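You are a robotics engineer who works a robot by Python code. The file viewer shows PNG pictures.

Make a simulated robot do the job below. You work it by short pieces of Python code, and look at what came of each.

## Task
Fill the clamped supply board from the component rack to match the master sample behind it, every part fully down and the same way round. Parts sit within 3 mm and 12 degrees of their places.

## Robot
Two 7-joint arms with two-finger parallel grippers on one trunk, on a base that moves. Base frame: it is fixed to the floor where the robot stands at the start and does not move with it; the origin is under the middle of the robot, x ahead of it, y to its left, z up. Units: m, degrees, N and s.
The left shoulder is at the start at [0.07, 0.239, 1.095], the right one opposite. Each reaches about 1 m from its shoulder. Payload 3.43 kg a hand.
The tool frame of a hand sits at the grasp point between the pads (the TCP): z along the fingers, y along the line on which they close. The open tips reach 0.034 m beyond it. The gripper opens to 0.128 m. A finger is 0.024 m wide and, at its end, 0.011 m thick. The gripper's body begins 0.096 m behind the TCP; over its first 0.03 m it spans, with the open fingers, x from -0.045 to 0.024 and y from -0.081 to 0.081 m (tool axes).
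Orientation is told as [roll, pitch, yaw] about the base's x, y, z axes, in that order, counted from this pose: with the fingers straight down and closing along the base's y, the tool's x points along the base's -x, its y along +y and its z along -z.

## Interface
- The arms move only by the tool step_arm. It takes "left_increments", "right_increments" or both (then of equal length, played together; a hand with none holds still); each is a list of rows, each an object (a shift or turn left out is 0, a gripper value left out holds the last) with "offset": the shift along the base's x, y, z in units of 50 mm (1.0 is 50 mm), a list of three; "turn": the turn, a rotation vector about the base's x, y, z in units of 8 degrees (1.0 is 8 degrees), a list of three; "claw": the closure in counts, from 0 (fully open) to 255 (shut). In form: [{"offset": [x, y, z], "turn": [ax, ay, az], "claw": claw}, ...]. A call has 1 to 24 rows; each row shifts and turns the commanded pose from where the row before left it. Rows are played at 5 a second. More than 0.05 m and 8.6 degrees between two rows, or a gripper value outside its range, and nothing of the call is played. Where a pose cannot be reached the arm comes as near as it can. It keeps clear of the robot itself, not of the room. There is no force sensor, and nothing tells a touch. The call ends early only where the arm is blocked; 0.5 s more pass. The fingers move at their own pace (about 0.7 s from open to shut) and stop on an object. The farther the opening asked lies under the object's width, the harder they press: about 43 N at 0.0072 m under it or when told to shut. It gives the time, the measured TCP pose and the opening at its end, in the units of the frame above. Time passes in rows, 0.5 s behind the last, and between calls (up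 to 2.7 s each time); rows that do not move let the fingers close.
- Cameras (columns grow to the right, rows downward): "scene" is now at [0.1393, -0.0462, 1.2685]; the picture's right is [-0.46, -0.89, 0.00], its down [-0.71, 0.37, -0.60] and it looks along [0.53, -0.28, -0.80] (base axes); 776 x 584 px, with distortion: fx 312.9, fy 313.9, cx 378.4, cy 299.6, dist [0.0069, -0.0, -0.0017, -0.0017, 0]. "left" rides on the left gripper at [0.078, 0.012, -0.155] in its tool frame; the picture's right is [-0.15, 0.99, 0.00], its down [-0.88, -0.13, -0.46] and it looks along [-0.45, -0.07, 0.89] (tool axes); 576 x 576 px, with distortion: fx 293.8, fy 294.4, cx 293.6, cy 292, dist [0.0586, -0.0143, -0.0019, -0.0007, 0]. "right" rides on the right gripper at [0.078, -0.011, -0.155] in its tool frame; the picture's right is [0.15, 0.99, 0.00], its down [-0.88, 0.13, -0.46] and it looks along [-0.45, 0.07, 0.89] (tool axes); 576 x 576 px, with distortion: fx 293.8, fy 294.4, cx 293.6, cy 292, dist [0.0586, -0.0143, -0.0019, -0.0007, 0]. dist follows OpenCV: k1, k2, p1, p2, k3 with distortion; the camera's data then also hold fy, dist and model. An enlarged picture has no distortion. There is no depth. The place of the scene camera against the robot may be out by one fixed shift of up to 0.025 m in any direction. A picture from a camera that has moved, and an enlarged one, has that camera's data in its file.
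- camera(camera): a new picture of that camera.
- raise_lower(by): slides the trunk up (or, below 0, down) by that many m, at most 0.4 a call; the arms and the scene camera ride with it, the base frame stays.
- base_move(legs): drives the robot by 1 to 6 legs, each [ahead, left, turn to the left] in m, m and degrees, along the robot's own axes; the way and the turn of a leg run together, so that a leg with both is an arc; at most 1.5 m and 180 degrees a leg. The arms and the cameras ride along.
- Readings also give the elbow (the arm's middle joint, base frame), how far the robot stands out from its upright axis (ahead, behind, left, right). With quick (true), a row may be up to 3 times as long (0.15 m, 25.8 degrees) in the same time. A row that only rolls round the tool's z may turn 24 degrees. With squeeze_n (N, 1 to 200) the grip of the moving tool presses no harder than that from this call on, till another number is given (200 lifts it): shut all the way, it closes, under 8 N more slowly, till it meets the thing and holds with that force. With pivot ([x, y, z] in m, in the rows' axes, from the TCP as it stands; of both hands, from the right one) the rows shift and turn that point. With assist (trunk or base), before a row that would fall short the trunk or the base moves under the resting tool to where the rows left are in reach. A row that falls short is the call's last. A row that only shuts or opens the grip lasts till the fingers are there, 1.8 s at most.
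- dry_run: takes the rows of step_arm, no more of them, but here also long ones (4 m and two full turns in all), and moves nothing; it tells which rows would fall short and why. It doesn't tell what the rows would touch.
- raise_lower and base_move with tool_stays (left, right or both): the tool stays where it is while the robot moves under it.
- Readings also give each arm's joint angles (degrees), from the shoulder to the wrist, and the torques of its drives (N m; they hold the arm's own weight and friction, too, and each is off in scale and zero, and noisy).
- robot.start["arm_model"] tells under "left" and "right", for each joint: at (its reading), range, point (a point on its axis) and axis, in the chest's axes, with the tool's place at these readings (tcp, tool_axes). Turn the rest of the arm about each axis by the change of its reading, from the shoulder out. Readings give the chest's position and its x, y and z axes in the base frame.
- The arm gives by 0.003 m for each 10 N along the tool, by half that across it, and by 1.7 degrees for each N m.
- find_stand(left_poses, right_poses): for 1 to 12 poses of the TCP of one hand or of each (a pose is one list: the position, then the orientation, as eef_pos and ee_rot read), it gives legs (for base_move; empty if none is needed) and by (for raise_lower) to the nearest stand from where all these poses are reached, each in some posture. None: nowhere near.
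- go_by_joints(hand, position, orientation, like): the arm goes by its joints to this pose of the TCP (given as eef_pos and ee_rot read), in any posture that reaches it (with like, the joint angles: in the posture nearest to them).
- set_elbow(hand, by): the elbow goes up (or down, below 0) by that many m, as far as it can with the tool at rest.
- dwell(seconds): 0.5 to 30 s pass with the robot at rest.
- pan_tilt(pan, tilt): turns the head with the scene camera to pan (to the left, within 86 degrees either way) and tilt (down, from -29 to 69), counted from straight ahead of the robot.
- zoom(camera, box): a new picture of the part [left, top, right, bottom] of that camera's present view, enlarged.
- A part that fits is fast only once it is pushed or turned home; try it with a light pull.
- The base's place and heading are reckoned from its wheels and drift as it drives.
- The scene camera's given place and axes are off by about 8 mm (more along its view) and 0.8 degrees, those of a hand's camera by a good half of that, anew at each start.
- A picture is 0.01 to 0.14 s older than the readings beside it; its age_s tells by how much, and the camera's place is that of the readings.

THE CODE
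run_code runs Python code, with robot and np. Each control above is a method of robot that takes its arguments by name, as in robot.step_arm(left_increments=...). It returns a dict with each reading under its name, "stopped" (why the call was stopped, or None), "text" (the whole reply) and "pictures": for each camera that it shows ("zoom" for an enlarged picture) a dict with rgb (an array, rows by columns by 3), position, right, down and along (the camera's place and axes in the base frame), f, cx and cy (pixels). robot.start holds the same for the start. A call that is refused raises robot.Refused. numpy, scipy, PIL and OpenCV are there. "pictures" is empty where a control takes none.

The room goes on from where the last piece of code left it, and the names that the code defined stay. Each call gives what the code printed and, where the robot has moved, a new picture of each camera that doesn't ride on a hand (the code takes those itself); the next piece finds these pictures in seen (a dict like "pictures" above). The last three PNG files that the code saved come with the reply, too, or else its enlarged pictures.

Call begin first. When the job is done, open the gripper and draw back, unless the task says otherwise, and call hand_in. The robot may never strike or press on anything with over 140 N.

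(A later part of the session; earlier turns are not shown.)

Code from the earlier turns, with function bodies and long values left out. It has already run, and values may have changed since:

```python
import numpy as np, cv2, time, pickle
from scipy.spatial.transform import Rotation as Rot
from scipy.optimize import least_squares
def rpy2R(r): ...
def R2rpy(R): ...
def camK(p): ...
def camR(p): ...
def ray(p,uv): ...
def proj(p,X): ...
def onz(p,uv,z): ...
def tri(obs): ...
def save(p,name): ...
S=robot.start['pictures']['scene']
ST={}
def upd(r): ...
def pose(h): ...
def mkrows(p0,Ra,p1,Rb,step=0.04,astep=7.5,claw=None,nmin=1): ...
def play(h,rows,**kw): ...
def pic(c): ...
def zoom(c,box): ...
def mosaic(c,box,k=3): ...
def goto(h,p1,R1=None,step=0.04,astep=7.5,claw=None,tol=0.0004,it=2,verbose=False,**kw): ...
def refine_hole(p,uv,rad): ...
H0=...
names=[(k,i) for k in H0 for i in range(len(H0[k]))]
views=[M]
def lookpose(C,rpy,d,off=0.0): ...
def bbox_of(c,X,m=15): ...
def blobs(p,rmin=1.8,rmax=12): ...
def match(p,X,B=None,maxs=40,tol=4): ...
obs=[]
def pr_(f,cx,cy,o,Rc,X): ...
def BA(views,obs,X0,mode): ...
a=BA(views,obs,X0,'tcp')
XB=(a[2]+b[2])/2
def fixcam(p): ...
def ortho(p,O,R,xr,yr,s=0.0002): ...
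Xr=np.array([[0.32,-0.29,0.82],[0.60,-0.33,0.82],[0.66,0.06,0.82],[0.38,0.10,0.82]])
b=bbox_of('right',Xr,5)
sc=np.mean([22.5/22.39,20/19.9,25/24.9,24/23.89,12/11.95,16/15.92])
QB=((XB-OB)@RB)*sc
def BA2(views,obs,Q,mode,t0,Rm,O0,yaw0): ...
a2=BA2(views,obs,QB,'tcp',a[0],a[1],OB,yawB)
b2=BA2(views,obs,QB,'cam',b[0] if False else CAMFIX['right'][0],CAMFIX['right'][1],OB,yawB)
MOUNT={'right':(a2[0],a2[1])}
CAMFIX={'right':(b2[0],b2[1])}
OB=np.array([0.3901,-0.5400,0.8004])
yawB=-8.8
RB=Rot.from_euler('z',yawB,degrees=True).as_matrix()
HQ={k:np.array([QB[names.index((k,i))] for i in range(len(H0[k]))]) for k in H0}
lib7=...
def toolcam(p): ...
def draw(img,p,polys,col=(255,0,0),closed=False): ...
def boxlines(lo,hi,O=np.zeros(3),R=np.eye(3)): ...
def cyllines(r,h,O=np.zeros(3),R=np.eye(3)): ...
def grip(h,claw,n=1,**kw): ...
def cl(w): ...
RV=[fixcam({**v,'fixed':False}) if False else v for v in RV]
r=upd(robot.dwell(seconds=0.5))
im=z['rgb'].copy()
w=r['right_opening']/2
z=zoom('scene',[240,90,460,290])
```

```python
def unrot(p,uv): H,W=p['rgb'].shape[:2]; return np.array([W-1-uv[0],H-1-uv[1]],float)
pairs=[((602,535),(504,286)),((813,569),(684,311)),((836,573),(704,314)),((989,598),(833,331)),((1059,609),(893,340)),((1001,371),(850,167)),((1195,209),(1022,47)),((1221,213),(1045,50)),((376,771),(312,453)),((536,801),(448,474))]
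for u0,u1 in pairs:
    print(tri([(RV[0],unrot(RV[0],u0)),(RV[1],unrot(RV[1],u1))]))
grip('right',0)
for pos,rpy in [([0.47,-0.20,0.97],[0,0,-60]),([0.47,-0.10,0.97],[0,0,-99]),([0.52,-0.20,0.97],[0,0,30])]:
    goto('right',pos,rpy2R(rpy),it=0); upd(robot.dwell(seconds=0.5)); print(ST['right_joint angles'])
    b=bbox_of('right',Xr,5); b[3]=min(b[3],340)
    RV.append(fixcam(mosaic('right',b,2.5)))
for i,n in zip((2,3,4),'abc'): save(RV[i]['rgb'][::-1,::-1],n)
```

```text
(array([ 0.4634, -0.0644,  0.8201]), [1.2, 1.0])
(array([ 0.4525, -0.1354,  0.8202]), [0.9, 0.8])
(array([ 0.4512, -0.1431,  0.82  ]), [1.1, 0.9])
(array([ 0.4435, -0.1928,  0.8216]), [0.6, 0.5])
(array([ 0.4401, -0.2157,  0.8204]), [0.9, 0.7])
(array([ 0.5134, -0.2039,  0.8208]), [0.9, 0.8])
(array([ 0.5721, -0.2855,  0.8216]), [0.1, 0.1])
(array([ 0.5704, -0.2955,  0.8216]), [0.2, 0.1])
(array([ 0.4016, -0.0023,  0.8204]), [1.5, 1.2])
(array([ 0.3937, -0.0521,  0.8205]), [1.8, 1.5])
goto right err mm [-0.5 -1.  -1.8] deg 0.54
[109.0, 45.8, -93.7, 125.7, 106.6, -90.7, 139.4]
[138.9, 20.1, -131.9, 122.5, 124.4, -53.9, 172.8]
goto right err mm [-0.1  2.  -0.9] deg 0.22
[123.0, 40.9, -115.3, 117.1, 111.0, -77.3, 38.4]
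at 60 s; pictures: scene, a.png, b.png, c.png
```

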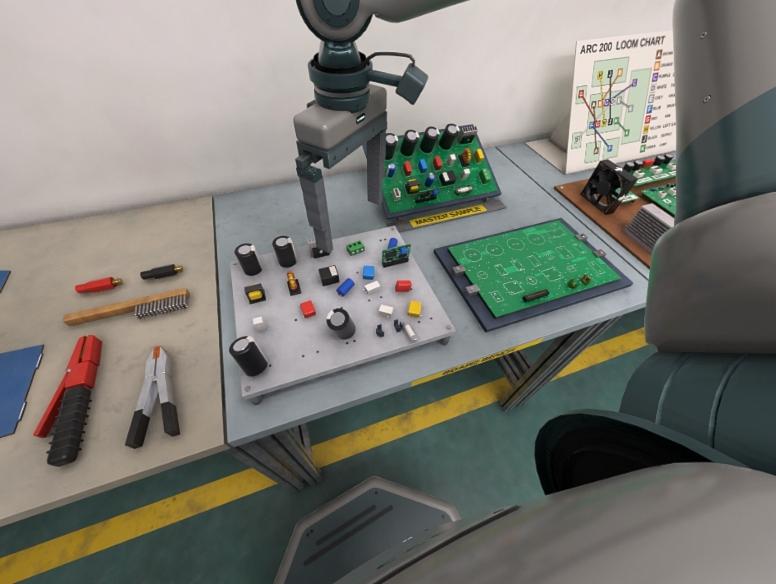

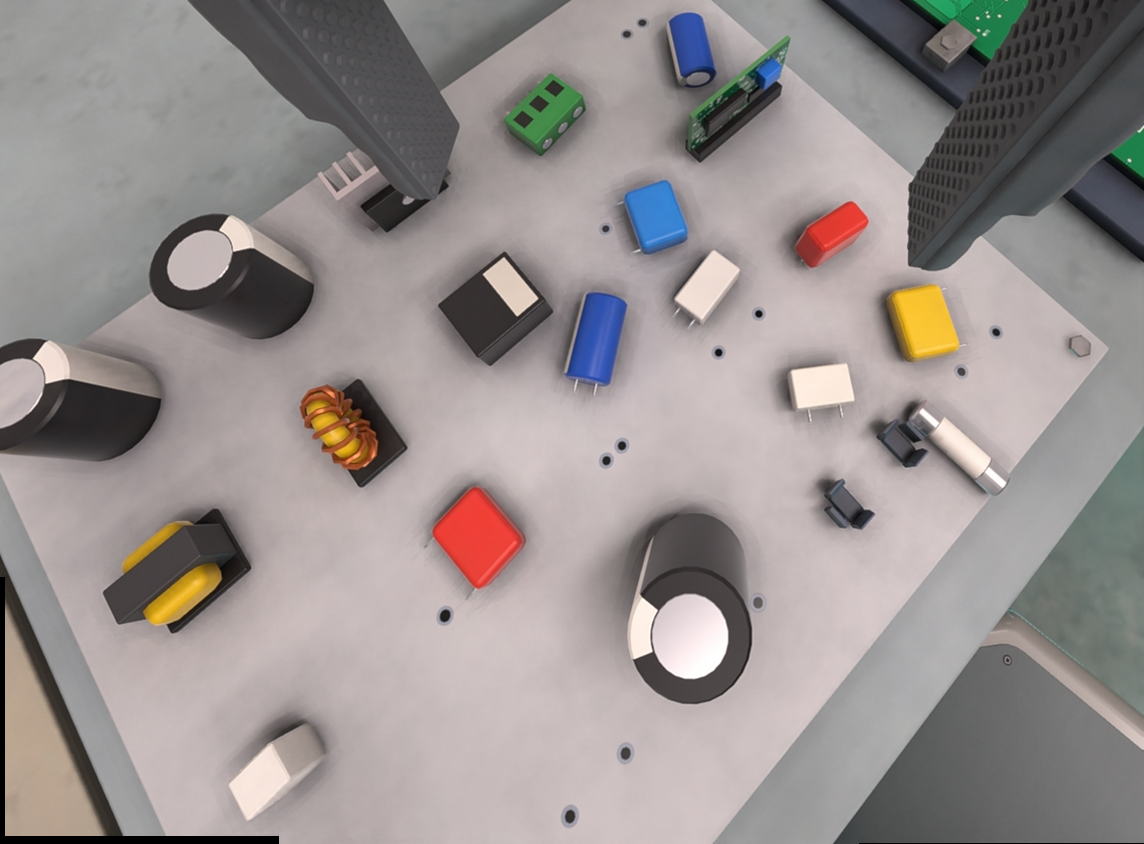

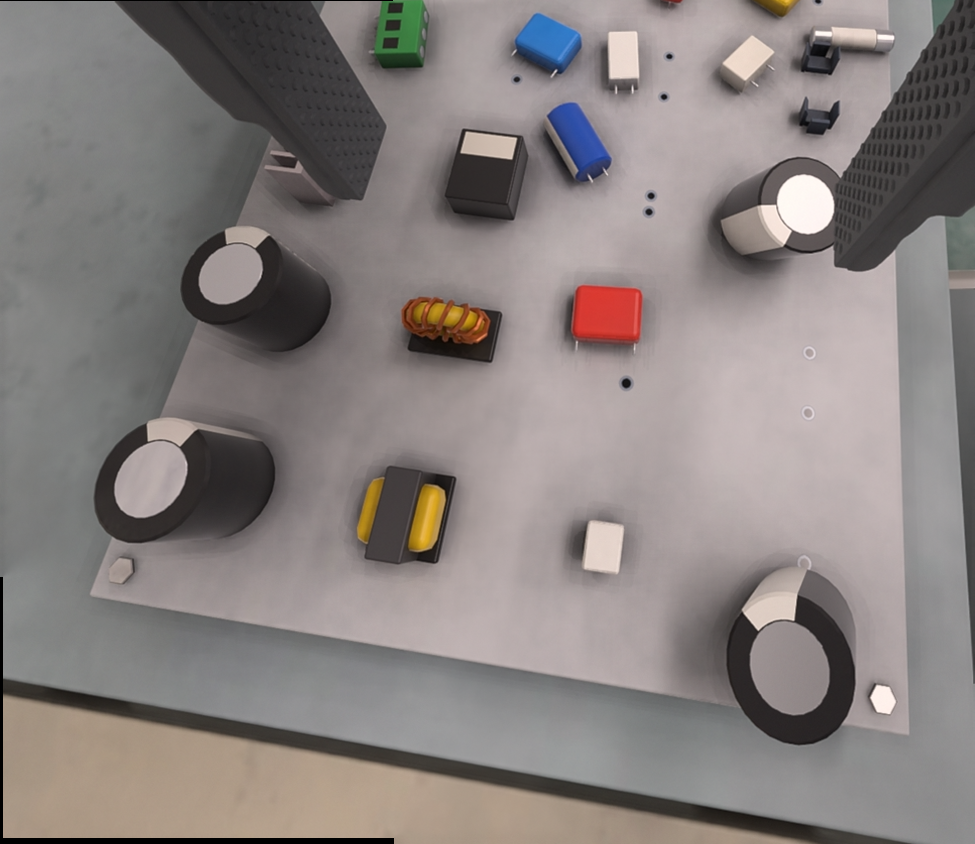

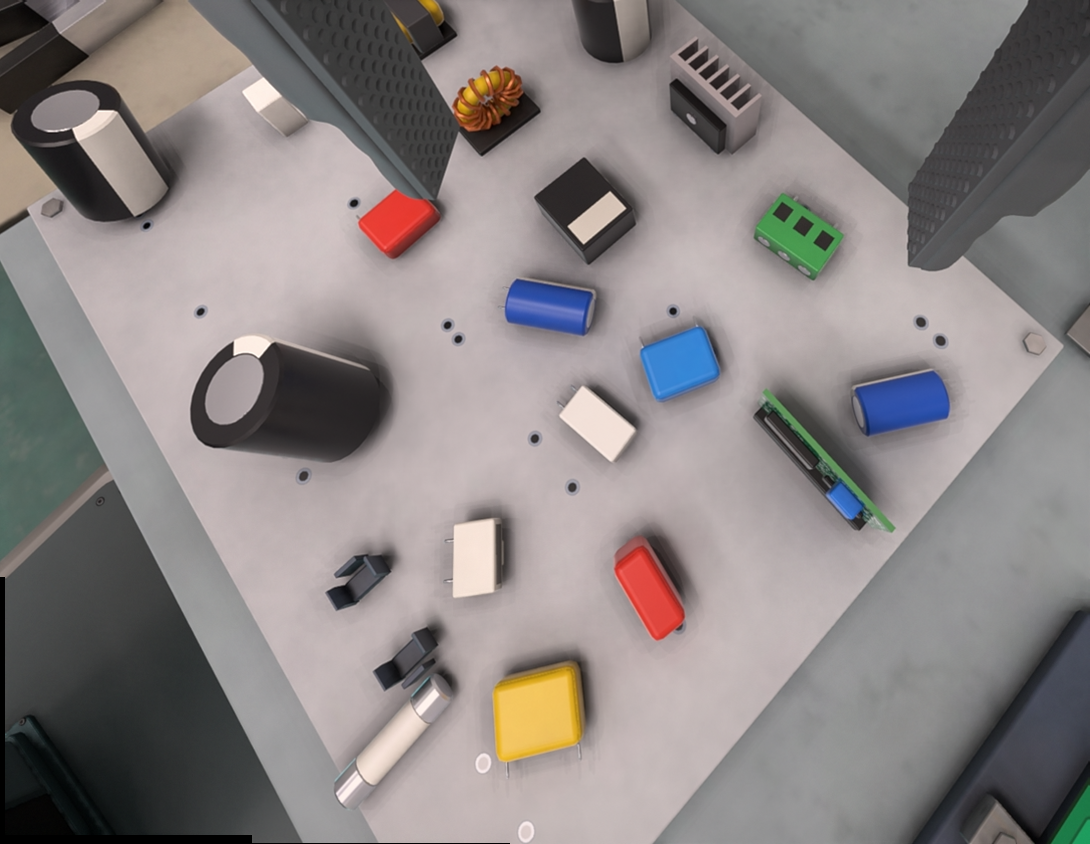

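```python
ZR=0.8205
hp=[(504,286),(684,311),(704,314),(833,331),(893,340),(850,167),(1022,47),(1045,50),(312,453),(448,474),(510,483),(644,504),(678,509),(1004,558),(1071,569)]
XR0=np.array([onz(RV[1],unrot(RV[1],u),ZR) for u in hp])
def hole_at(p,X,rad=0.0016):
    """centre of a dark hole near the projection of X"""
    uv=proj(p,X); H,W=p['rgb'].shape[:2]; r=rad*p['f']/np.linalg.norm(X-p['position']); n=int(r*2.2)+3
    if not(n+1<uv[0]<W-n-1 and n+1<uv[1]<H-n-1): return None
    c=uv.copy()
    for it in range(3):
        x0,y0=int(round(c[0]))-n,int(round(c[1]))-n
        if x0<0 or y0<0 or x0+2*n+1>W or y0+2*n+1>H: return None
        sub=p['rgb'][y0:y0+2*n+1,x0:x0+2*n+1].astype(np.float32).mean(2)
        bg=np.median(sub); lo=sub.min()
        if bg-lo<70: return None
        w=np.clip(lo+0.45*(bg-lo)-sub,0,None)
        a=(w>0).sum()
        if not(0.25*np.pi*r*r<a<2.0*np.pi*r*r): return None
        yy,xx=np.mgrid[:2*n+1,:2*n+1]; c=np.array([(w*xx).sum(),(w*yy).sum()])/w.sum()+[x0,y0]
        if np.sqrt((w*((xx+x0-c[0])**2+(yy+y0-c[1])**2)).sum()/w.sum())>r*1.0: return None
    return c
robs=[]
for v in RV:
    o=[(i,hole_at(v,X)) for i,X in enumerate(XR0)]; o=[(i,c) for i,c in o if c is not None]
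    robs.append((np.array([i for i,c in o]),np.array([c for i,c in o]))); print(len(o),np.abs(robs[-1][1]-proj(v,XR0[robs[-1][0]])).max(0))
def withpose(p,d):
    q=dict(p); Rd=Rot.from_rotvec(d[3:]).as_matrix(); Rc=Rd@camR(p)
    q.update(position=np.array(p['position'])+d[:3],right=Rc[:,0],down=Rc[:,1],along=Rc[:,2])
    if p['cam'] in MOUNT:
        t,Rm=MOUNT[p['cam']]; q['R']=Rc@Rm.T; q['tcp']=q['position']-q['R']@t
    return q
def res(x):
    X=np.c_[x[1:31].reshape(-1,2),np.full(15,x[0])]; out=[]
    for v,(idx,uv),d in zip(RV,robs,x[31:].reshape(-1,6)):
        out+= [((proj(withpose(v,d),X[idx])-uv)/0.25).ravel(),d[:3]/0.0005,d[3:]/0.0012]
    return np.concatenate(out)
s=least_squares(res,np.r_[ZR,XR0[:,:2].ravel(),np.zeros(6*len(RV))],loss='soft_l1',x_scale='jac'); print(s.cost,s.x[0]); print(s.x[31:].reshape(-1,6)*1000)
ZR=s.x[0]; XRH=np.c_[s.x[1:31].reshape(-1,2),np.full(15,ZR)]
RV=[withpose(v,d) for v,d in zip(RV,s.x[31:].reshape(-1,6))]
OR=np.r_[XRH[1:3].mean(0)]
print(OR); print(((XRH-OR)@RB*1000).round(1))
```

```text
8 [3.1528 1.4892]
15 [0.9567 0.7292]
9 [2.7464 2.4647]
6 [1.3732 2.7233]
9 [6.2816 4.1015]
10.111224169815788 0.8244985822051453
[[-0.2266  0.001   1.3677 -0.2597  0.2772  0.5242]
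 [ 0.1018  0.4688  1.6859  0.5992 -0.6515 -0.3288]
 [ 0.0698 -0.3539 -1.3205 -0.2403 -0.1518  0.8399]
 [ 0.1118 -0.0738 -0.092  -0.0559 -0.151  -1.09  ]
 [-0.0723  0.0189 -0.6269  0.2188  0.0002  0.2178]]
[ 0.4516 -0.139   0.8245]
[[   0.1   75.3    0. ]
 [   0.     3.8    0. ]
 [  -0.    -3.8    0. ]
 [   0.   -54.     0. ]
 [   0.   -76.6    0. ]
 [  70.4  -54.     0. ]
 [ 140.8 -125.6    0. ]
 [ 140.8 -135.7    0. ]
 [ -70.4  126.9    0. ]
 [ -70.4   76.6    0. ]
 [ -70.3   54.     0. ]
 [ -70.2    6.     0. ]
 [ -70.2   -6.     0. ]
 [ -70.3 -119.4    0. ]
 [ -70.3 -142.     0. ]]
at 60 s; pictures: none, as the robot has not moved
```

```python
def fromtcp(p,tcp,R):
    t,Rm=MOUNT[p['cam']]; q=dict(p); Rc=R@Rm
    q.update(position=tcp+R@t,right=Rc[:,0],down=Rc[:,1],along=Rc[:,2],tcp=tcp,R=R,fixed=True); return q
dd=s.x[31:].reshape(-1,6)
RV0=[]
for i,(v,d) in enumerate(zip(RV,dd)):
    Rd=Rot.from_rotvec(d[3:]).as_matrix(); o=v['position']-d[:3]; Rc=Rd.T@camR(v)
    t,Rm=(a[0],a[1]) if i<2 else MOUNT['right']
    R=Rc@Rm.T; RV0.append(fromtcp(v,o-R@t,R))
def res(x):
    X=np.c_[x[1:31].reshape(-1,2),np.full(15,x[0])]; out=[]
    for v,(idx,uv),d in zip(RV0,robs,x[31:].reshape(-1,6)):
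        out+= [((proj(withpose(v,d),X[idx])-uv)/0.25).ravel(),d[:3]/0.0005,d[3:]/0.0012]
    out.append([(np.linalg.norm(X[i]-X[j])-0.0225)/0.00005 for i,j in ((3,4),(9,10),(13,14))])
    return np.concatenate(out)
s=least_squares(res,np.r_[ZR,XR0[:,:2].ravel(),np.zeros(6*len(RV))],loss='soft_l1',x_scale='jac'); print(s.cost,s.x[0]); print(s.x[31:].reshape(-1,6)*1000)
ZR=s.x[0]; XRH=np.c_[s.x[1:31].reshape(-1,2),np.full(15,ZR)]
RV=[withpose(v,d) for v,d in zip(RV0,s.x[31:].reshape(-1,6))]
OR=np.r_[XRH[1:3].mean(0)]
print(OR); print(((XRH-OR)@RB*1000).round(1))
save(ortho(RV[0],OR,RB,(-0.11,0.18),(-0.18,0.18),0.0003),'a')
```

```text
5.8987602529476595 0.825770132906232
[[-0.2618 -0.06    0.1948 -0.3315  0.3488  0.1352]
 [ 0.2708  0.4018  0.471   0.5022 -0.9367 -0.6015]
 [ 0.0973 -0.3417 -0.9345 -0.1868 -0.1523  1.1252]
 [ 0.0276 -0.2257  0.1702 -0.6086 -0.0053 -0.8801]
 [-0.1338  0.265  -0.2805  0.6142  0.0109  0.5588]]
[ 0.4515 -0.1389  0.8258]
[[   0.    75.1    0. ]
 [  -0.     3.8    0. ]
 [   0.    -3.8    0. ]
 [   0.   -53.9    0. ]
 [   0.1  -76.4    0. ]
 [  70.2  -53.8    0. ]
 [ 140.4 -125.2    0. ]
 [ 140.4 -135.2    0. ]
 [ -70.2  126.6    0. ]
 [ -70.2   76.4    0. ]
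 [ -70.2   53.9    0. ]
 [ -70.     5.9    0. ]
 [ -70.    -6.     0. ]
 [ -70.1 -119.1    0. ]
 [ -70.1 -141.6    0. ]]
at 60 s; pictures: a.png
```

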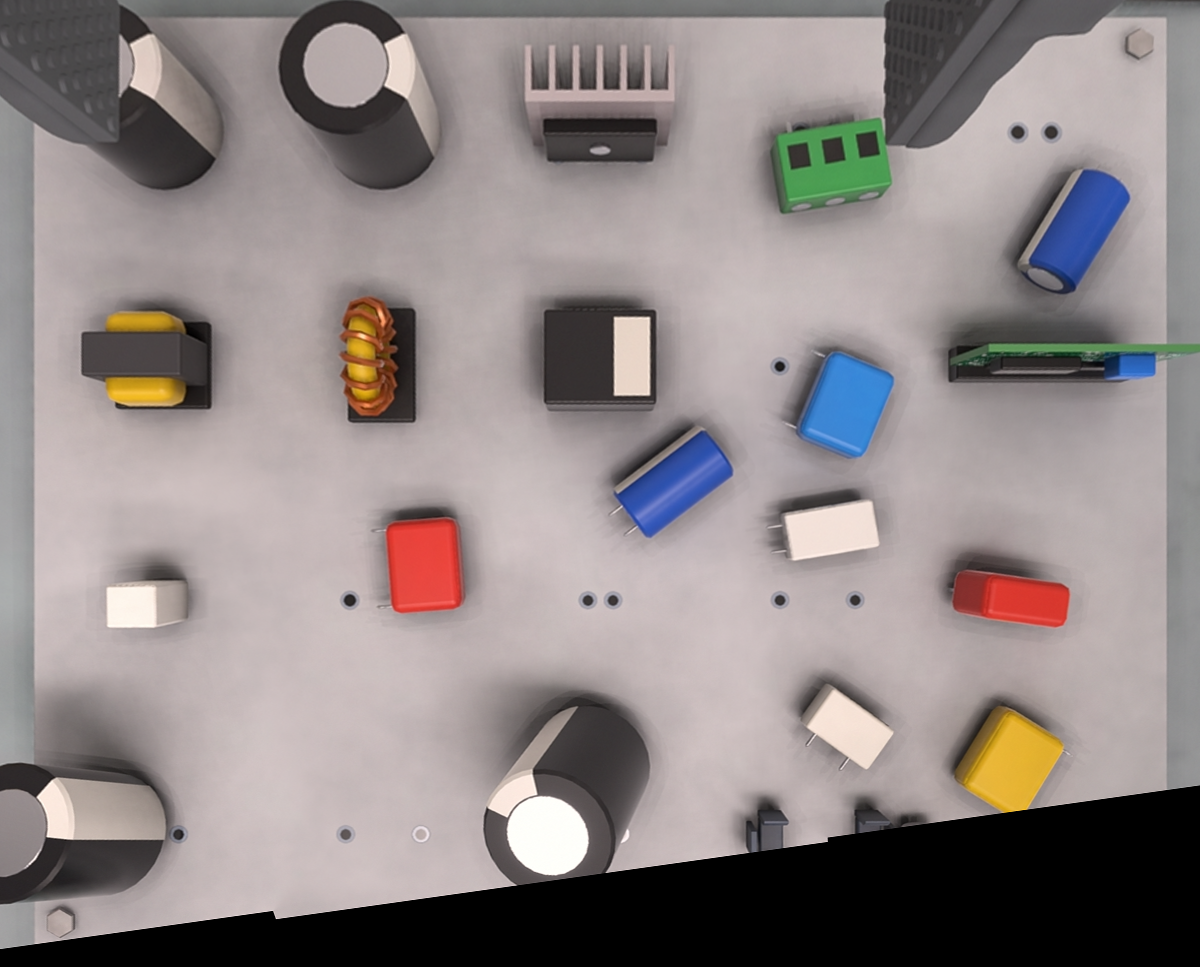

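```python
lib8=r'''
from scipy.spatial import ConvexHull
from scipy.ndimage import map_coordinates, gaussian_filter
def sphpts(n=6):
    P=[]
    for th in np.linspace(0,np.pi/2,4):
        for ph in np.linspace(0,np.pi/2,4): P.append([np.sin(th)*np.cos(ph),np.sin(th)*np.sin(ph),np.cos(th)])
    return np.unique(np.round(P,6),axis=0)
OCT=sphpts()
def cloud(kind,d):
    """convex body in the part frame: origin base centre, z up, x along the pin row. d in m"""
    if kind=='box':
        l,w,h,r=d; P=[]
        for sx in (1,-1):
            for sy in (1,-1):
                for sz in (1,-1):
                    s=np.array([sx,sy,sz]); P.append(s*(np.array([l,w,h])/2-r+r*OCT)+[0,0,h/2])
        return np.vstack(P)
    D,_,h,r=d; a=np.linspace(0,2*np.pi,72,endpoint=False); P=[]
    for t in (0,np.pi/4,np.pi/2):
        rr=D/2-r+r*np.cos(t); dz=r-r*np.sin(t)
        for z in (dz,h-dz): P.append(np.c_[rr*np.cos(a),rr*np.sin(a),0*a+z])
    return np.vstack(P)
def pp(p,X):
    Xc=(X-p['position'])@np.array([p['right'],p['down'],p['along']]).T
    return np.c_[p['f']*Xc[:,0]/Xc[:,2]+p['cx'],p['f']*Xc[:,1]/Xc[:,2]+p['cy']]
def polymask(p,clouds,grow=3):
    m=np.zeros(p['rgb'].shape[:2],np.uint8)
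    for X in clouds:
        Xc=(X-p['position'])@camR(p)
        if (Xc[:,2]<0.01).any(): continue
        uv=pp(p,X); cv2.fillConvexPoly(m,np.round(uv[ConvexHull(uv).vertices]).astype(np.int32),1)
    return cv2.dilate(m,np.ones((2*grow+1,2*grow+1),np.uint8)) if grow else m
def boxpts(lo,hi): return np.array([[x,y,z] for x in (lo[0],hi[0]) for y in (lo[1],hi[1]) for z in (lo[2],hi[2])],float)
def fingerclouds(w):
    out=[]
    for s in (1,-1):
        out.append(boxpts((-0.012,s*w/2,-0.01),(0.012,s*(w/2+0.0125),0.034)))
        out.append(boxpts((-0.0135,s*w/2,-0.10),(0.0135,s*(w/2+0.023),-0.004)))
    out.append(boxpts((-0.045,-0.085,-0.125),(0.024,0.085,-0.094)))
    return out
def setmask(p,w):
    p['mask']=polymask(p,[p['tcp']+c@p['R'].T for c in fingerclouds(w)],3); p['mask']|=cv2.dilate((p['rgb'].max(2)==0).astype(np.uint8),np.ones((3,3),np.uint8))*0
    return p
def lab_of(p):
    if '_lab' not in p:
        g=p['rgb'].astype(np.float32); g=np.sqrt(g/255+0.05)*200
        p['_lab']=[gaussian_filter(g[...,k],0.7) for k in range(3)]
    return p['_lab']
def edge_search(p,uv,n,rng):
    ts=np.arange(-rng-1,rng+1.01,0.5); L=lab_of(p); tg=np.c_[-n[:,1],n[:,0]]
    prof=0
    for o in (-1.2,0,1.2):
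        Q=uv[:,None]+ts[None,:,None]*n[:,None]+o*tg[:,None]
        prof=prof+np.stack([map_coordinates(c,[Q[...,1],Q[...,0]],order=1,mode='nearest') for c in L],-1)/3
    G=np.linalg.norm(prof[:,4:]-prof[:,:-4],axis=2); tt=ts[2:-2]
    Gw=G*np.exp(-0.5*(tt/(rng*0.9))**2)
    j=np.clip(Gw.argmax(1),1,len(tt)-2); ii=np.arange(len(uv))
    a,b,c=G[ii,j-1],G[ii,j],G[ii,j+1]; den=a-2*b+c
    off=np.where(den<-1e-6,np.clip(0.5*(a-c)/np.where(den==0,1,den),-1,1),0)
    return tt[j]+off*0.5,b
def fit(kind,d0,O0,Rp0,views,free=(0,1,2),sig=(0.003,0.003,0.003,10,10,10),rngs=(4,2.5,1.5,0.8,0.5),edges=None,extra=None,prior_axes=None,minG=10):
    """rngs in mm; sig: prior on the shift (m) and the turn (deg) in prior_axes (default: the part's axes)"""
    d0=np.array(d0,float); free=list(free); x=np.zeros(6+len(free)); A=Rp0 if prior_axes is None else prior_axes
    def un(x):
        d=d0.copy(); d[free]+=x[6:]
        return d,O0+A@x[:3],Rot.from_rotvec(A@x[3:6]).as_matrix()@Rp0
    def world(x):
        d,O,R=un(x); C=cloud(kind,d)
        if edges is not None: C=np.vstack([C,np.array(edges(d)).reshape(-1,3)])
        return O+C@R.T
    nC=len(cloud(kind,d0)); sg=np.r_[sig[:3],np.radians(sig[3:]),[0.003]*len(free)]
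    for rg in rngs:
        X=world(x); S=[]
        for p in views:
            uv=pp(p,X); hv=ConvexHull(uv[:nC]).vertices; H,W=p['rgb'].shape[:2]
            E=list(zip(hv,np.roll(hv,-1)))+[(i,i+1) for i in range(nC,len(X),2)]
            I=[];J=[];T=[];acc=0
            for i,j in E:
                ln=np.linalg.norm(uv[j]-uv[i]); 
                while acc<ln: I.append(i);J.append(j);T.append(acc/ln);acc+=3
                acc-=ln
            I,J,T=np.array(I),np.array(J),np.array(T)[:,None]
            q=uv[I]*(1-T)+uv[J]*T; tg=uv[J]-uv[I]; tg/=np.linalg.norm(tg,axis=1)[:,None]; n=np.c_[tg[:,1],-tg[:,0]]
            pxmm=p['f']*0.001/np.linalg.norm(X.mean(0)-p['position']); rp=max(2,rg*pxmm)
            ok=(q[:,0]>rp+8)&(q[:,0]<W-rp-8)&(q[:,1]>rp+8)&(q[:,1]<H-rp-8)
            if 'mask' in p:
                for sgn in (-1,0,1):
                    qq=np.round(q+sgn*rp*n).astype(int); ok&=p['mask'][np.clip(qq[:,1],0,H-1),np.clip(qq[:,0],0,W-1)]==0
            if ok.sum()<4: continue
            I,J,T,q,n=I[ok],J[ok],T[ok],q[ok],n[ok]
            t,g=edge_search(p,q,n,rp); k=g>minG
            S.append((p,I[k],J[k],T[k],q[k]+t[k,None]*n[k],n[k],np.clip(g[k]/30,0.3,1)/pxmm))
        def res(x):
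            X=world(x); out=[]
            for p,I,J,T,tq,n,w in S:
                uv=pp(p,X); out.append((((uv[I]*(1-T)+uv[J]*T)-tq)*n).sum(1)*w/max(0.15,rg*0.15))
            e=np.concatenate(out); e=np.sign(e)*np.sqrt(np.log1p(e*e))*0.35
            ex=[] if extra is None else extra(*un(x))
            return np.r_[e,x/sg,ex]
        x=least_squares(res,x,x_scale=sg*0+np.r_[[0.001]*3,[0.03]*3,[0.001]*len(free)],max_nfev=25).x
    X=world(x); e=np.concatenate([np.abs((((pp(p,X)[I]*(1-T)+pp(p,X)[J]*T)-tq)*n).sum(1))/(p['f']*0.001/np.linalg.norm(X.mean(0)-p['position'])) for p,I,J,T,tq,n,w in S])
    d,O,R=un(x); return dict(kind=kind,d=d,O=O,R=R,med=float(np.median(e)),n=len(e),x=x)
def outline(img,p,P,col=(255,0,255),pins=True,sc=1,off=(0,0)):
    q=dict(p); q.update(f=p['f']*sc,cx=(p['cx']-off[0]+0.5)*sc-0.5,cy=(p['cy']-off[1]+0.5)*sc-0.5); q.pop('fy',None)
    X=P['O']+cloud(P['kind'],P['d'])@P['R'].T; uv=pp(q,X)
    cv2.polylines(img,[np.round(uv[ConvexHull(uv).vertices]*16).astype(np.int32)],True,col,1,cv2.LINE_AA,4)
    for a in P.get('pins',[]):
        draw(img,q,[P['O']+np.array([[a[0],a[1],0],[a[0],a[1],-PINL]])@P['R'].T],(255,255,0))
    return q
PINL=0.005
def crop(p,P,size=240,half=None):
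    c=P['O']+P['R'][:,2]*P['d'][2]/2; uv=pp(p,c[None])[0]
    if half is None: half=max(P['d'][:3])*0.95
    n=int(half*p['f']/np.linalg.norm(c-p['position'])); x0,y0=int(uv[0])-n,int(uv[1])-n; sc=size/(2*n)
    M=np.array([[sc,0,(0.5-x0)*sc-0.5],[0,sc,(0.5-y0)*sc-0.5]]); im=cv2.warpAffine(p['rgb'],M,(size,size),flags=cv2.INTER_CUBIC)
    outline(im,p,P,sc=sc,off=(x0,y0)); return im
def Rz(a): return Rot.from_euler('z',a,degrees=True).as_matrix()
def Rx(a): return Rot.from_euler('x',a,degrees=True).as_matrix()
def Ry(a): return Rot.from_euler('y',a,degrees=True).as_matrix()
def lyingR(az):
    """part axis z horizontal toward azimuth az, part y up"""
    z=np.array([np.cos(np.radians(az)),np.sin(np.radians(az)),0]); y=np.array([0,0,1.]); return np.c_[np.cross(y,z),y,z]
'''
open('lib8.py','w').write(lib8); exec(lib8)
for v in RV: v.pop('_lab',None); setmask(v,0.128); v.pop('fy',None)
def rk(col,row,z=0):  # ortho pixel of a point at height z (mm) -> world
    Pw=OR+RB@np.array([0.18-0.0003*row,0.18-0.0003*col,0]); o=RV[0]['position']
    return o+(Pw-o)*(ZR+z/1000-o[2])/(ZR-o[2])
def az(p,q): return np.degrees(np.arctan2(q[1]-p[1],q[0]-p[0]))
def lying(kind,d,b,t):
    d=np.array(d)/1000; T=d[1] if kind=='box' else d[0]
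    B=rk(*b,T*500); Tt=rk(*t,T*500); a_=az(B,Tt); R=lyingR(a_); c=(B+Tt)/2
    return kind,d,c-R[:,2]*d[2]/2,R
def standing(kind,d,x,y,yaw):
    return kind,np.array(d)/1000,OR+RB@np.array([x,y,0])/1000,RB@Rz(yaw)
G={'red1':lying('box',(26.5,12,21,2.5),(390,566),(461,563)),
'blu':lying('box',(26.5,12,21,2.5),(814,392),(876,417)),
'yel':lying('box',(26.5,12,21,2.5),(1040,778),(982,743)),
'wh1':lying('box',(13.5,11.5,25,0.7),(787,535),(875,523)),
'conn':lying('box',(21,13,15,0.7),(834,744),(862,708)),
'term':lying('box',(30,14,20,0.7),(829,128),(836,197)),
'bcA':lying('cyl',(17.5,0,29,1),(634,513),(718,449)),
'bcB':lying('cyl',(17.5,0,29,1),(1102,185),(1047,275)),
'wh2':standing('box',(13.5,11.5,25,0.7),0,130.4,90),
'relay':standing('box',(31.5,26.5,20,0.7),70.2,0,90),
'CA':standing('cyl',(35,0,50,1.2),140.4,130.4,-90),
'CB':standing('cyl',(35,0,50,1.2),140.4,65.2,-90),
'red2':standing('box',(26.5,12,21,2.5),0.5,-119,82)}
PT={}
for k,g in G.items():
    PT[k]=fit(*g,RV,free=(0,1,2) if g[0]=='box' else (0,2)); P=PT[k]
    print(k,(P['d']*1000).round(1),((P['O']-OR)@RB*1000).round(1),'z',(P['R'][:,2]@RB).round(3),'x',(P['R'][:,0]@RB).round(3),round(P['med'],2),P['n'])
ks=list(PT)
save(np.vstack([np.hstack([crop(v,PT[k],200) for v in RV]) for k in ks[:7]]),'a')
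save(np.vstack([np.hstack([crop(v,PT[k],200) for v in RV]) for k in ks[7:]]),'b')
```

```text
red1 [26.8 12.8 20.   2.5] [10.1 61.9  6.5] z [ 0.079 -0.991 -0.104] x [ 0.997  0.081 -0.014] 0.13 412
blu [26.3 12.4 20.4  2.5] [ 61.6 -62.3   6.5] z [-0.382 -0.924 -0.024] x [ 0.924 -0.382 -0.017] 0.09 388
yel [26.4 12.4 20.4  2.5] [ -52.3 -128.6    5.9] z [0.527 0.849 0.043] x [-0.85   0.527  0.011] 0.08 407
wh1 [13.7  4.9 25.2  0.7] [ 19.  -54.8  11. ] z [ 0.168 -0.985 -0.043] x [0.981 0.163 0.105] 0.08 344
conn [21.8 11.6 13.6  0.7] [-41.7 -68.    8.2] z [ 0.812 -0.583  0.029] x [0.583 0.812 0.024] 0.07 343
term [30.7 13.6 19.8  0.7] [137.6 -65.7   6.9] z [-0.985 -0.172  0.014] x [ 0.172 -0.985 -0.019] 0.07 384
bcA [16.7  0.  32.   1. ] [25.  -8.7  9.3] z [ 0.605 -0.796 -0.019] x [0.796 0.605 0.022] 0.11 423
bcB [18.   0.  30.8  1. ] [ 121.6 -146.3    8.8] z [-0.85   0.526  0.02 ] x [-0.526 -0.847 -0.082] 0.08 287
wh2 [14.  11.8 25.   0.7] [  0.1 130.3   0.5] z [-0.01  -0.005  1.   ] x [-0.003  1.     0.005] 0.13 281
relay [30.2 26.6 19.6  0.7] [69.9  0.5  0.3] z [0.018 0.016 1.   ] x [ 0.003  1.    -0.016] 0.07 493
CA [35.   0.  49.   1.2] [140.2 130.1   0.3] z [0.005 0.004 1.   ] x [-0.071 -0.997  0.004] 0.14 353
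CB [35.   0.  49.2  1.2] [140.4  65.2  -0.1] z [ 0.005 -0.     1.   ] x [ 0.07  -0.998 -0.001] 0.12 477
red2 [26.  12.4 21.1  2.5] [   1.9 -116.6    1.7] z [-0.038 -0.183  0.982] x [0.139 0.973 0.187] 0.08 318
at 60 s; pictures: a.png, b.png
```

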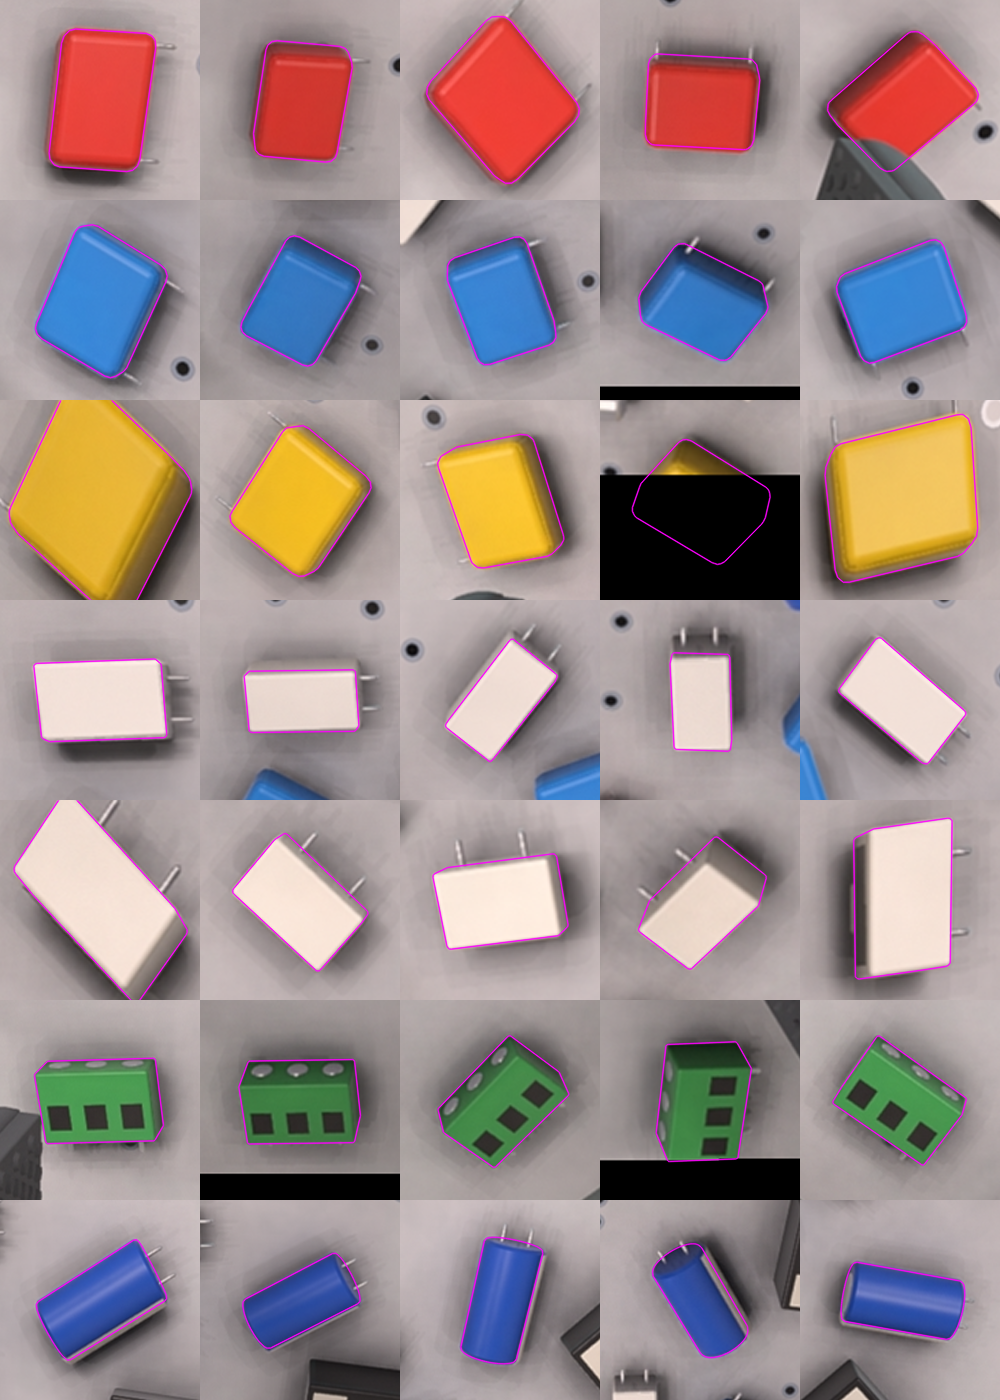

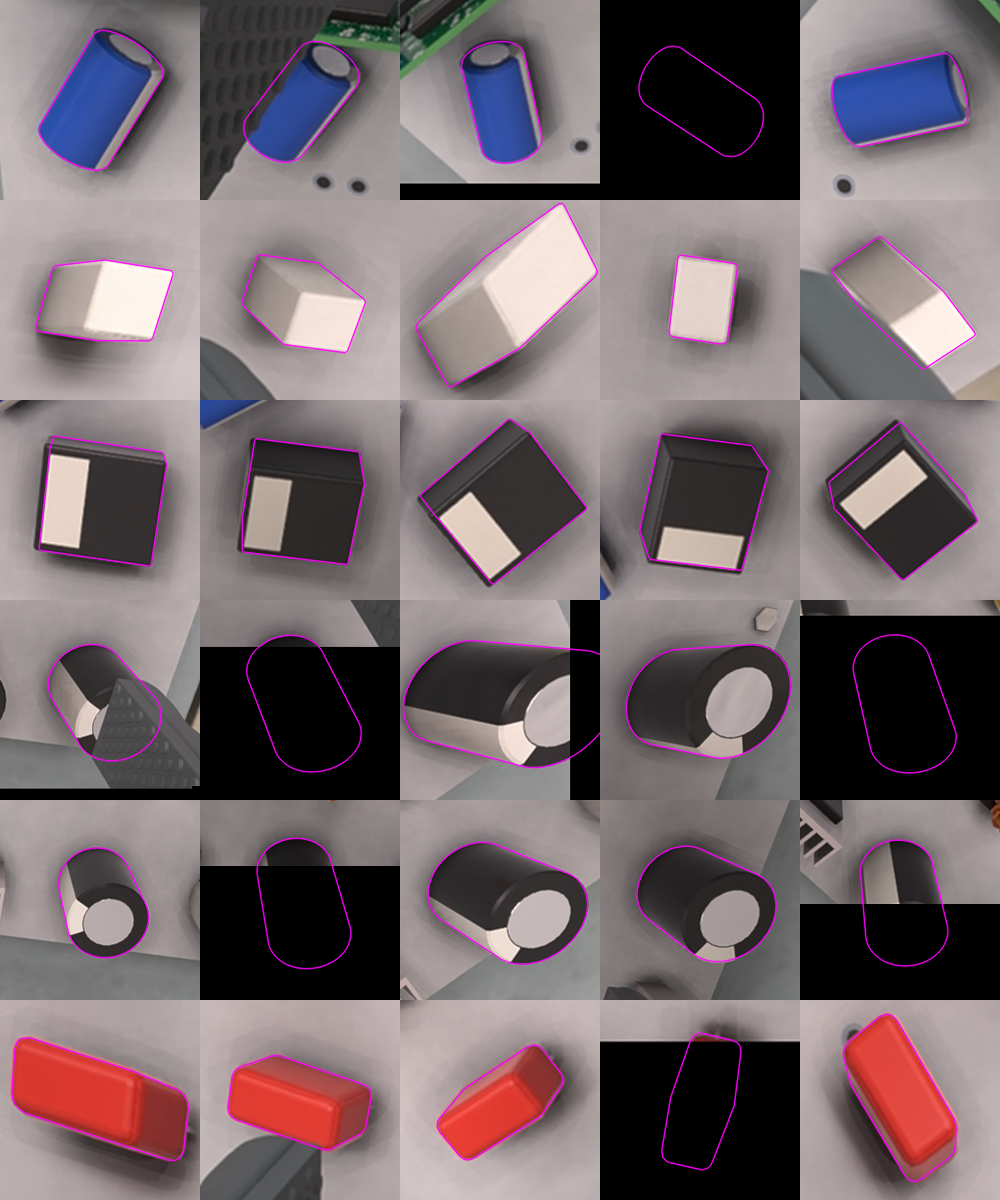

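```python
DIM={'film':(26.5,12.5,20.5,2.5),'wh':(14,12,25,0.7),'conn':(22,13,14,0.7),'term':(31,14,20,0.7),'bc':(18,0,31.5,1.0),'C':(35,0,49.2,1.2),'relay':(32,26.5,20,0.7)}
TYPE={'red1':'film','blu':'film','yel':'film','red2':'film','wh1':'wh','wh2':'wh','conn':'conn','term':'term','bcA':'bc','bcB':'bc','CA':'C','CB':'C','CC':'C','CD':'C','relay':'relay'}
for k in ['red1','blu','yel','wh1','term','bcA','bcB']:
    P=PT[k]; d=np.array(DIM[TYPE[k]])/1000; T=d[1] if P['kind']=='box' else d[0]
    a_=np.degrees(np.arctan2(P['R'][1,2],P['R'][0,2])); O=P['O'].copy(); O[2]=ZR+T/2
    PT[k]=P=fit(P['kind'],d,O,lyingR(a_),RV,free=(),sig=(0.002,0.0001,0.002,0.1,5,0.1),rngs=(1.5,0.8,0.5))
    print(k,((P['O']-OR)@RB*1000).round(1),'az',round(np.degrees(np.arctan2(P['R'][1,2],P['R'][0,2])),1),round(P['med'],2))
def T(*o):
    X,e=tri([(RV[i],unrot(RV[i],u)) for i,u in o]); print(((X-OR)@RB*1000).round(1),e); return X
tC=T((0,(737,840)),(1,(611,436)),(2,(689,636)),(3,(805,204)),(4,(235,388)))
tD=T((0,(214,741)),(1,(181,370)),(3,(790,667)),(4,(66,110)))
for k,t,bb in (('CC',tC,rk(586,765)),('CD',tD,rk(103,828))):
    zv=t-bb-np.array([0,0,0.004]); zv/=np.linalg.norm(zv); xv=np.cross([0,1,0],zv); xv/=np.linalg.norm(xv)
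    PT[k]=P=fit('cyl',np.array(DIM['C'])/1000,t-zv*0.0495,np.c_[xv,np.cross(zv,xv),zv],RV,free=())
    print(k,((P['O']-OR)@RB*1000).round(1),'z',(P['R'][:,2]@RB).round(3),round(P['med'],2))
print('fuse'); f0=T((1,(932,536)),(2,(920,412)),(4,(441,683))); f1=T((1,(935,660)),(2,(999,484)),(4,(345,797)))
print('card top'); T((0,(1178,381)),(2,(691,115)),(4,(766,393))); T((0,(1359,407)),(2,(788,38)),(4,(892,527)))
print('hs top'); T((0,(824,133)),(4,(671,56))); T((0,(935,147)),(4,(735,115)))
print('trafo top'); T((0,(440,293)),(2,(118,624)),(3,(408,562))); T((0,(517,301)),(2,(200,555)),(3,(421,470)));T((0,(447,263)),(2,(104,595)),(3,(365,558)))
print('toroid top'); T((0,(665,308)),(1,(556,108)),(2,(329,423)),(3,(441,314)))
save(np.vstack([np.hstack([crop(v,PT[k],200) for v in RV]) for k in ['CC','CD','wh1','bcA']]),'a')
```

```text
red1 [10.  61.6  6.2] az -94.4 0.17
blu [ 61.6 -62.3   6.2] az -121.2 0.15
yel [ -52.3 -128.7    6.2] az 49.5 0.12
wh1 [ 19.1 -55.2   6. ] az -89.2 0.12
term [137.7 -65.7   7. ] az -179.2 0.16
bcA [25.7 -8.5  8.9] az -61.6 0.11
bcB [ 121.6 -146.3    9. ] az 139.6 0.08
[-56.5  13.3  52.6] [1.7, 0.5, 1.0, 0.1, 0.8]
[-55.9 150.6  52.8] [0.5, 0.5, 0.8, 1.2]
CC [-47.1   2.4   5.5] z [-0.188  0.222  0.957] 0.12
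CD [-68.4 144.7   5.4] z [0.258 0.12  0.959] 0.12
fuse
[-67.1 -93.4   5.8] [0.5, 2.9, 3.5]
[-103.6  -96.3    5.3] [0.9, 1.3, 3.1]
card top
[  69.2 -103.1   41.5] [0.7, 1.0, 1.0]
[  69.1 -157.7   42.5] [0.9, 0.9, 1.5]
hs top
[137.8  20.1  34.9] [1.2, 1.0]
[136.3 -20.2  39.1] [1.6, 1.4]
trafo top
[ 63.5 143.4  25.7] [4.5, 2.3, 6.7]
[ 65.2 116.7  24.8] [3.2, 2.0, 2.3]
[ 75.1 144.1  25.7] [1.3, 1.8, 1.1]
toroid top
[70.2 65.3 25.2] [2.2, 7.1, 4.4, 3.8]
at 60 s; pictures: a.png
```

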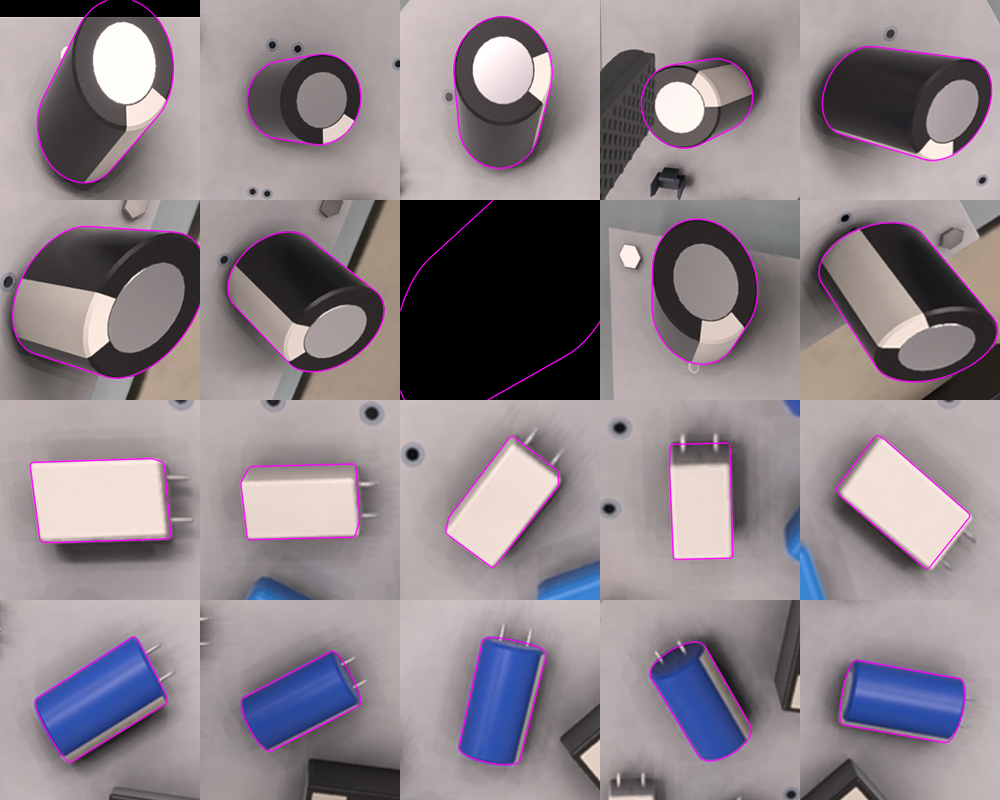

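```python
lib9=r'''
AM=robot.start['arm_model']
def fk(h,q,full=False):
    m=AM[h]; R=np.eye(3); t=np.zeros(3); pts=[];ax=[]
    for i in range(7):
        a=np.array(m['axis'][i]); a=a/np.linalg.norm(a); p=np.array(m['point'][i])
        pts.append(R@p+t); ax.append(R@a)
        th=np.radians(q[i]-m['at'][i]); K=np.array([[0,-a[2],a[1]],[a[2],0,-a[0]],[-a[1],a[0],0]]); Ri=np.eye(3)+np.sin(th)*K+(1-np.cos(th))*K@K
        t=t+R@(p-Ri@p); R=R@Ri
    P=R@np.array(m['tcp'])+t; Rt=R@np.array(m['tool_axes']).T
    return (P,Rt,np.array(pts),np.array(ax)) if full else (P,Rt)
def chest(dz=0): return np.array(ST['chest position'])+[0,0,dz], np.array(ST['chest axes']).T
def ik(h,p,R,q0,dz=0,n=60,ch=None):
    c,A=chest(dz) if ch is None else ch
    p=A.T@(np.array(p)-c); R=A.T@R; rg=np.array(AM[h]['range']); mid=rg.mean(1); hw=(rg[:,1]-rg[:,0])/2
    q=np.array(q0,float)
    for it in range(n):
        P,Rt,pts,ax=fk(h,q,True); e=np.r_[p-P,0.3*Rot.from_matrix(R@Rt.T).as_rotvec()]
        J=np.vstack([np.cross(ax,P-pts).T,0.3*ax.T]); Ji=J.T@np.linalg.inv(J@J.T+1e-4*np.eye(6))
        mg=np.minimum(q-rg[:,0],rg[:,1]-q); g=-np.sign(q-mid)*np.exp(-mg/15)*0.25*(it<n-8)
        dq=Ji@e+(np.eye(7)-Ji@J)@g; dq*=min(1,0.35/max(1e-9,np.abs(dq).max()))
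        q=np.clip(q+np.degrees(dq),rg[:,0],rg[:,1])
    P,Rt,pts,ax=fk(h,q,True); err=np.linalg.norm(np.r_[p-P,0.3*Rot.from_matrix(R@Rt.T).as_rotvec()])
    return q,err,float(np.minimum(q-rg[:,0],rg[:,1]-q).min()),c+A@pts[3]
def iks(h,p,R,dz=0,n=14,ch=None):
    rs=np.random.RandomState(1); rg=np.array(AM[h]['range']); out=[]
    for i in range(n):
        q0=np.array(ST[h+'_joint angles']) if i==0 else rg[:,0]+(0.15+0.7*rs.rand(7))*(rg[:,1]-rg[:,0])
        q,e,m,el=ik(h,p,R,q0,dz,ch=ch)
        if e<0.002 and el[2]>0.95 and all(np.abs(q-o[0]).max()>20 for o in out): out.append((q,m,el))
    return sorted(out,key=lambda o:-o[1])
def slantR(az,el,camup=True):
    """tool that comes from azimuth az, el degrees above the horizontal"""
    u=np.array([np.cos(np.radians(az)),np.sin(np.radians(az)),0]); c,s=np.cos(np.radians(el)),np.sin(np.radians(el))
    z=-(c*u+[0,0,s]); x=-s*u+[0,0,c]
    if not camup: x=-x
    return np.c_[x,np.cross(z,x),z]
'''
open('lib9.py','w').write(lib9); exec(lib9)
c,A=chest(); P,Rt=fk('right',ST['right_joint angles']); print(c+A@P,ST['right_eef_pos'],R2rpy(A@Rt),ST['right_ee_rot'])
t=time.time()
for dz in (0,0.15):
  print('dz',dz)
  for nm,pos,az_,up in [('pick',[0.47,-0.15,0.835],a_,True) for a_ in (-45,-62,-90,-121,180,140,90,50)]+[('place',[0.39,-0.55,0.815],a_,False) for a_ in (81,-99,171)]+[('placeU',[0.39,-0.55,0.815],a_,True) for a_ in (81,-99,171)]:
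    R=slantR(az_,45,up); S_=iks('right',np.array(pos)-R[:,2]*0.034,R,dz,n=8)
    print(nm,az_,[(q.round().astype(int).tolist(),round(m)) for q,m,el in S_[:2]])
print(time.time()-t)
```

```text
[ 0.5174 -0.1994  0.9724] [0.52, -0.2018, 0.9709] [-0.1004  0.0346 29.9295] [0.0, 0.1, 29.9]
dz 0
pick -45 [([83, 48, -91, 101, 130, -80, 92], 34), ([71, 47, -73, 101, -58, 89, -81], 26)]
pick -62 [([62, 53, -63, 110, 117, -80, 114], 34), ([82, 56, -90, 110, 126, -68, 106], 34)]
pick -90 [([53, 62, -56, 125, 103, -62, 143], 19), ([88, 65, -100, 125, 113, -44, 136], 19)]
pick -121 [([-46, 142, 10, 143, 147, 22, 128], 1), ([-52, 128, 24, 143, 14, -19, -102], 1)]
pick 180 []
pick 140 [([113, 3, -126, 140, 74, -95, -5], 4)]
pick 90 [([110, 3, -125, 111, 106, -97, 7], 18)]
pick 50 [([105, 9, -123, 94, 123, -101, 22], 14)]
place 81 [([114, -18, 137, 132, -7, -6, -80], 5), ([105, 69, -126, 132, 66, -113, 162], 2)]
place -99 [([-9, 110, -36, 91, -12, 65, 54], 37), ([88, 98, -103, 91, 136, -78, -99], 28)]
place 171 [([-13, 129, -56, 142, 141, 43, -27], 2), ([137, 36, 126, 142, 127, 67, 0], 2)]
placeU 81 [([-50, 130, 15, 132, 73, -87, -9], 12), ([109, 68, -130, 132, 66, -112, -18], 3)]
placeU -99 [([87, 98, -102, 91, 136, -78, 81], 28), ([-32, 72, 38, 91, 120, -94, 93], 21)]
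placeU 171 [([-4, 125, -59, 142, 147, 39, 144], 2), ([108, 19, 118, 142, 126, 97, -158], 2)]
dz 0.15
pick -45 [([70, 44, -93, 93, 121, -74, 82], 41), ([56, 43, -72, 93, 111, -85, 88], 30)]
pick -62 [([67, 52, -92, 101, 119, -61, 95], 43), ([46, 48, -60, 101, 105, -78, 102], 37)]
pick -90 [([22, 49, -35, 116, 87, -70, 130], 28), ([36, 57, -57, 116, 93, -55, 130], 28)]
pick -121 [([35, 63, -66, 132, -132, 41, 10], 12), ([69, 64, -108, 132, 31, -29, -145], 12)]
pick 180 [([35, 39, -80, 143, -4, -103, -99], 1), ([59, 37, -108, 143, 3, -104, -75], 1)]
pick 140 [([89, 4, -134, 129, 55, -103, -4], 12)]
pick 90 [([90, 2, -127, 103, 90, -98, 11], 17)]
pick 50 [([87, 8, -122, 85, 109, -98, 23], 17)]
place 81 [([67, 66, -104, 121, 48, -109, 162], 6), ([94, -16, 141, 121, 14, -11, -86], 6)]
place -99 [([-21, 69, 10, 81, 118, -82, -102], 33), ([34, 88, -73, 81, 147, -64, -120], 17)]
place 171 [([-25, 103, -45, 130, 146, 47, -46], 14), ([-3, 100, -63, 130, -30, -43, 126], 14)]
placeU 81 [([79, 64, -121, 121, 52, -103, -13], 12), ([90, -20, 136, 121, -15, -11, 125], 3)]
placeU -99 [([-21, 70, 9, 81, 119, -81, 77], 34), ([9, 88, -47, 81, 145, -65, 62], 19)]
placeU 171 [([-15, 101, -53, 130, -32, -45, -50], 14), ([17, 99, -80, 130, -27, -41, -59], 14)]
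8.768723726272583
at 60 s; pictures: none, as the robot has not moved
```

```python
def bw(k): return OB+RB@HQ[k].mean(0)
need=[('red1',PT['red1']['O'],-94,True),('blu',PT['blu']['O'],-121,True),('bcA',PT['bcA']['O'],-62,True),('bcB',PT['bcB']['O'],140,True),('conn',PT['conn']['O'],-45,True),('yel',PT['yel']['O'],50,True),('term',PT['term']['O'],180,True),('termD',PT['term']['O'],180,False),
('>redL',bw('redL'),-99,False),('>whA',bw('whA'),-99,False),('>bc1',bw('bc1'),171,False),('>conn',bw('conn'),81,False),('>yelL',bw('yel'),81,False),('>term',bw('term'),-99,True),('CA',PT['CA']['O']+[0,0,0.03],None,0),('>vterm',bw('term'),None,0)]
print([n[0] for n in need])
t=time.time()
for bx,by,dz in [(-0.08,0,0.1),(-0.08,0,0.25),(-0.15,0,0.1),(-0.15,0.1,0.1),(-0.08,0.1,0.2),(-0.15,0,0.0)]:
    c,A=chest(dz); ch=(c+[bx,by,0],A); out=[]
    for nm,pos,az_,up in need:
        R=slantR(az_,45,up) if az_ is not None else rpy2R([0,0,-9]); S_=iks('right',np.array(pos)+[0,0,0.01]-R[:,2]*0.034,R,n=7,ch=ch)
        out.append(round(S_[0][1]) if S_ else -1)
    print(bx,by,dz,out)
print(time.time()-t)
print('fan',onz(S,(600,212),0.80),onz(S,(628,203),0.80),onz(S,(583,200),0.80),'heatsink',onz(S,(625,235),0.8),onz(S,(665,265),0.8),onz(S,(692,245),0.8))
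```

```text
['red1', 'blu', 'bcA', 'bcB', 'conn', 'yel', 'term', 'termD', '>redL', '>whA', '>bc1', '>conn', '>yelL', '>term', 'CA', '>vterm']
-0.08 0 0.1 [33, 25, 40, 20, 35, 17, 21, 21, 36, 26, 6, -1, 16, 27, 36, 43]
-0.08 0 0.25 [48, 42, 45, 24, 39, 19, 35, 35, 36, 32, 24, 2, 26, 24, 33, 50]
-0.15 0 0.1 [43, 40, 34, 25, 28, 14, 33, 33, 32, 29, 15, 1, 19, 23, 28, 42]
-0.15 0.1 0.1 [45, 47, 28, 30, 22, 14, 35, 35, 29, -1, 24, 11, 28, -1, 35, 42]
-0.08 0.1 0.2 [45, 43, 38, 29, 32, 18, 31, 31, 32, -1, 27, 8, 34, -1, 41, 50]
-0.15 0 0.0 [37, 14, 31, 24, 24, 11, 28, 28, 30, 26, 8, 2, 16, 20, 28, 40]
20.710814714431763
fan [ 0.4366 -0.7936  0.8   ] [ 0.4286 -0.8821  0.8   ] [ 0.488  -0.7957  0.8   ] heatsink [ 0.3557 -0.7752  0.8   ] [ 0.2578 -0.7675  0.8   ] [ 0.2677 -0.8733  0.8   ]
at 60 s; pictures: none, as the robot has not moved
```

```python
upd(robot.pan_tilt(pan=86,tilt=50)); save(pic('scene'),'a')
upd(robot.pan_tilt(pan=-86,tilt=50)); save(pic('scene'),'b')
upd(robot.pan_tilt(pan=-35,tilt=52))
```

```text
at 67 s; pictures: scene, a.png, b.png
```

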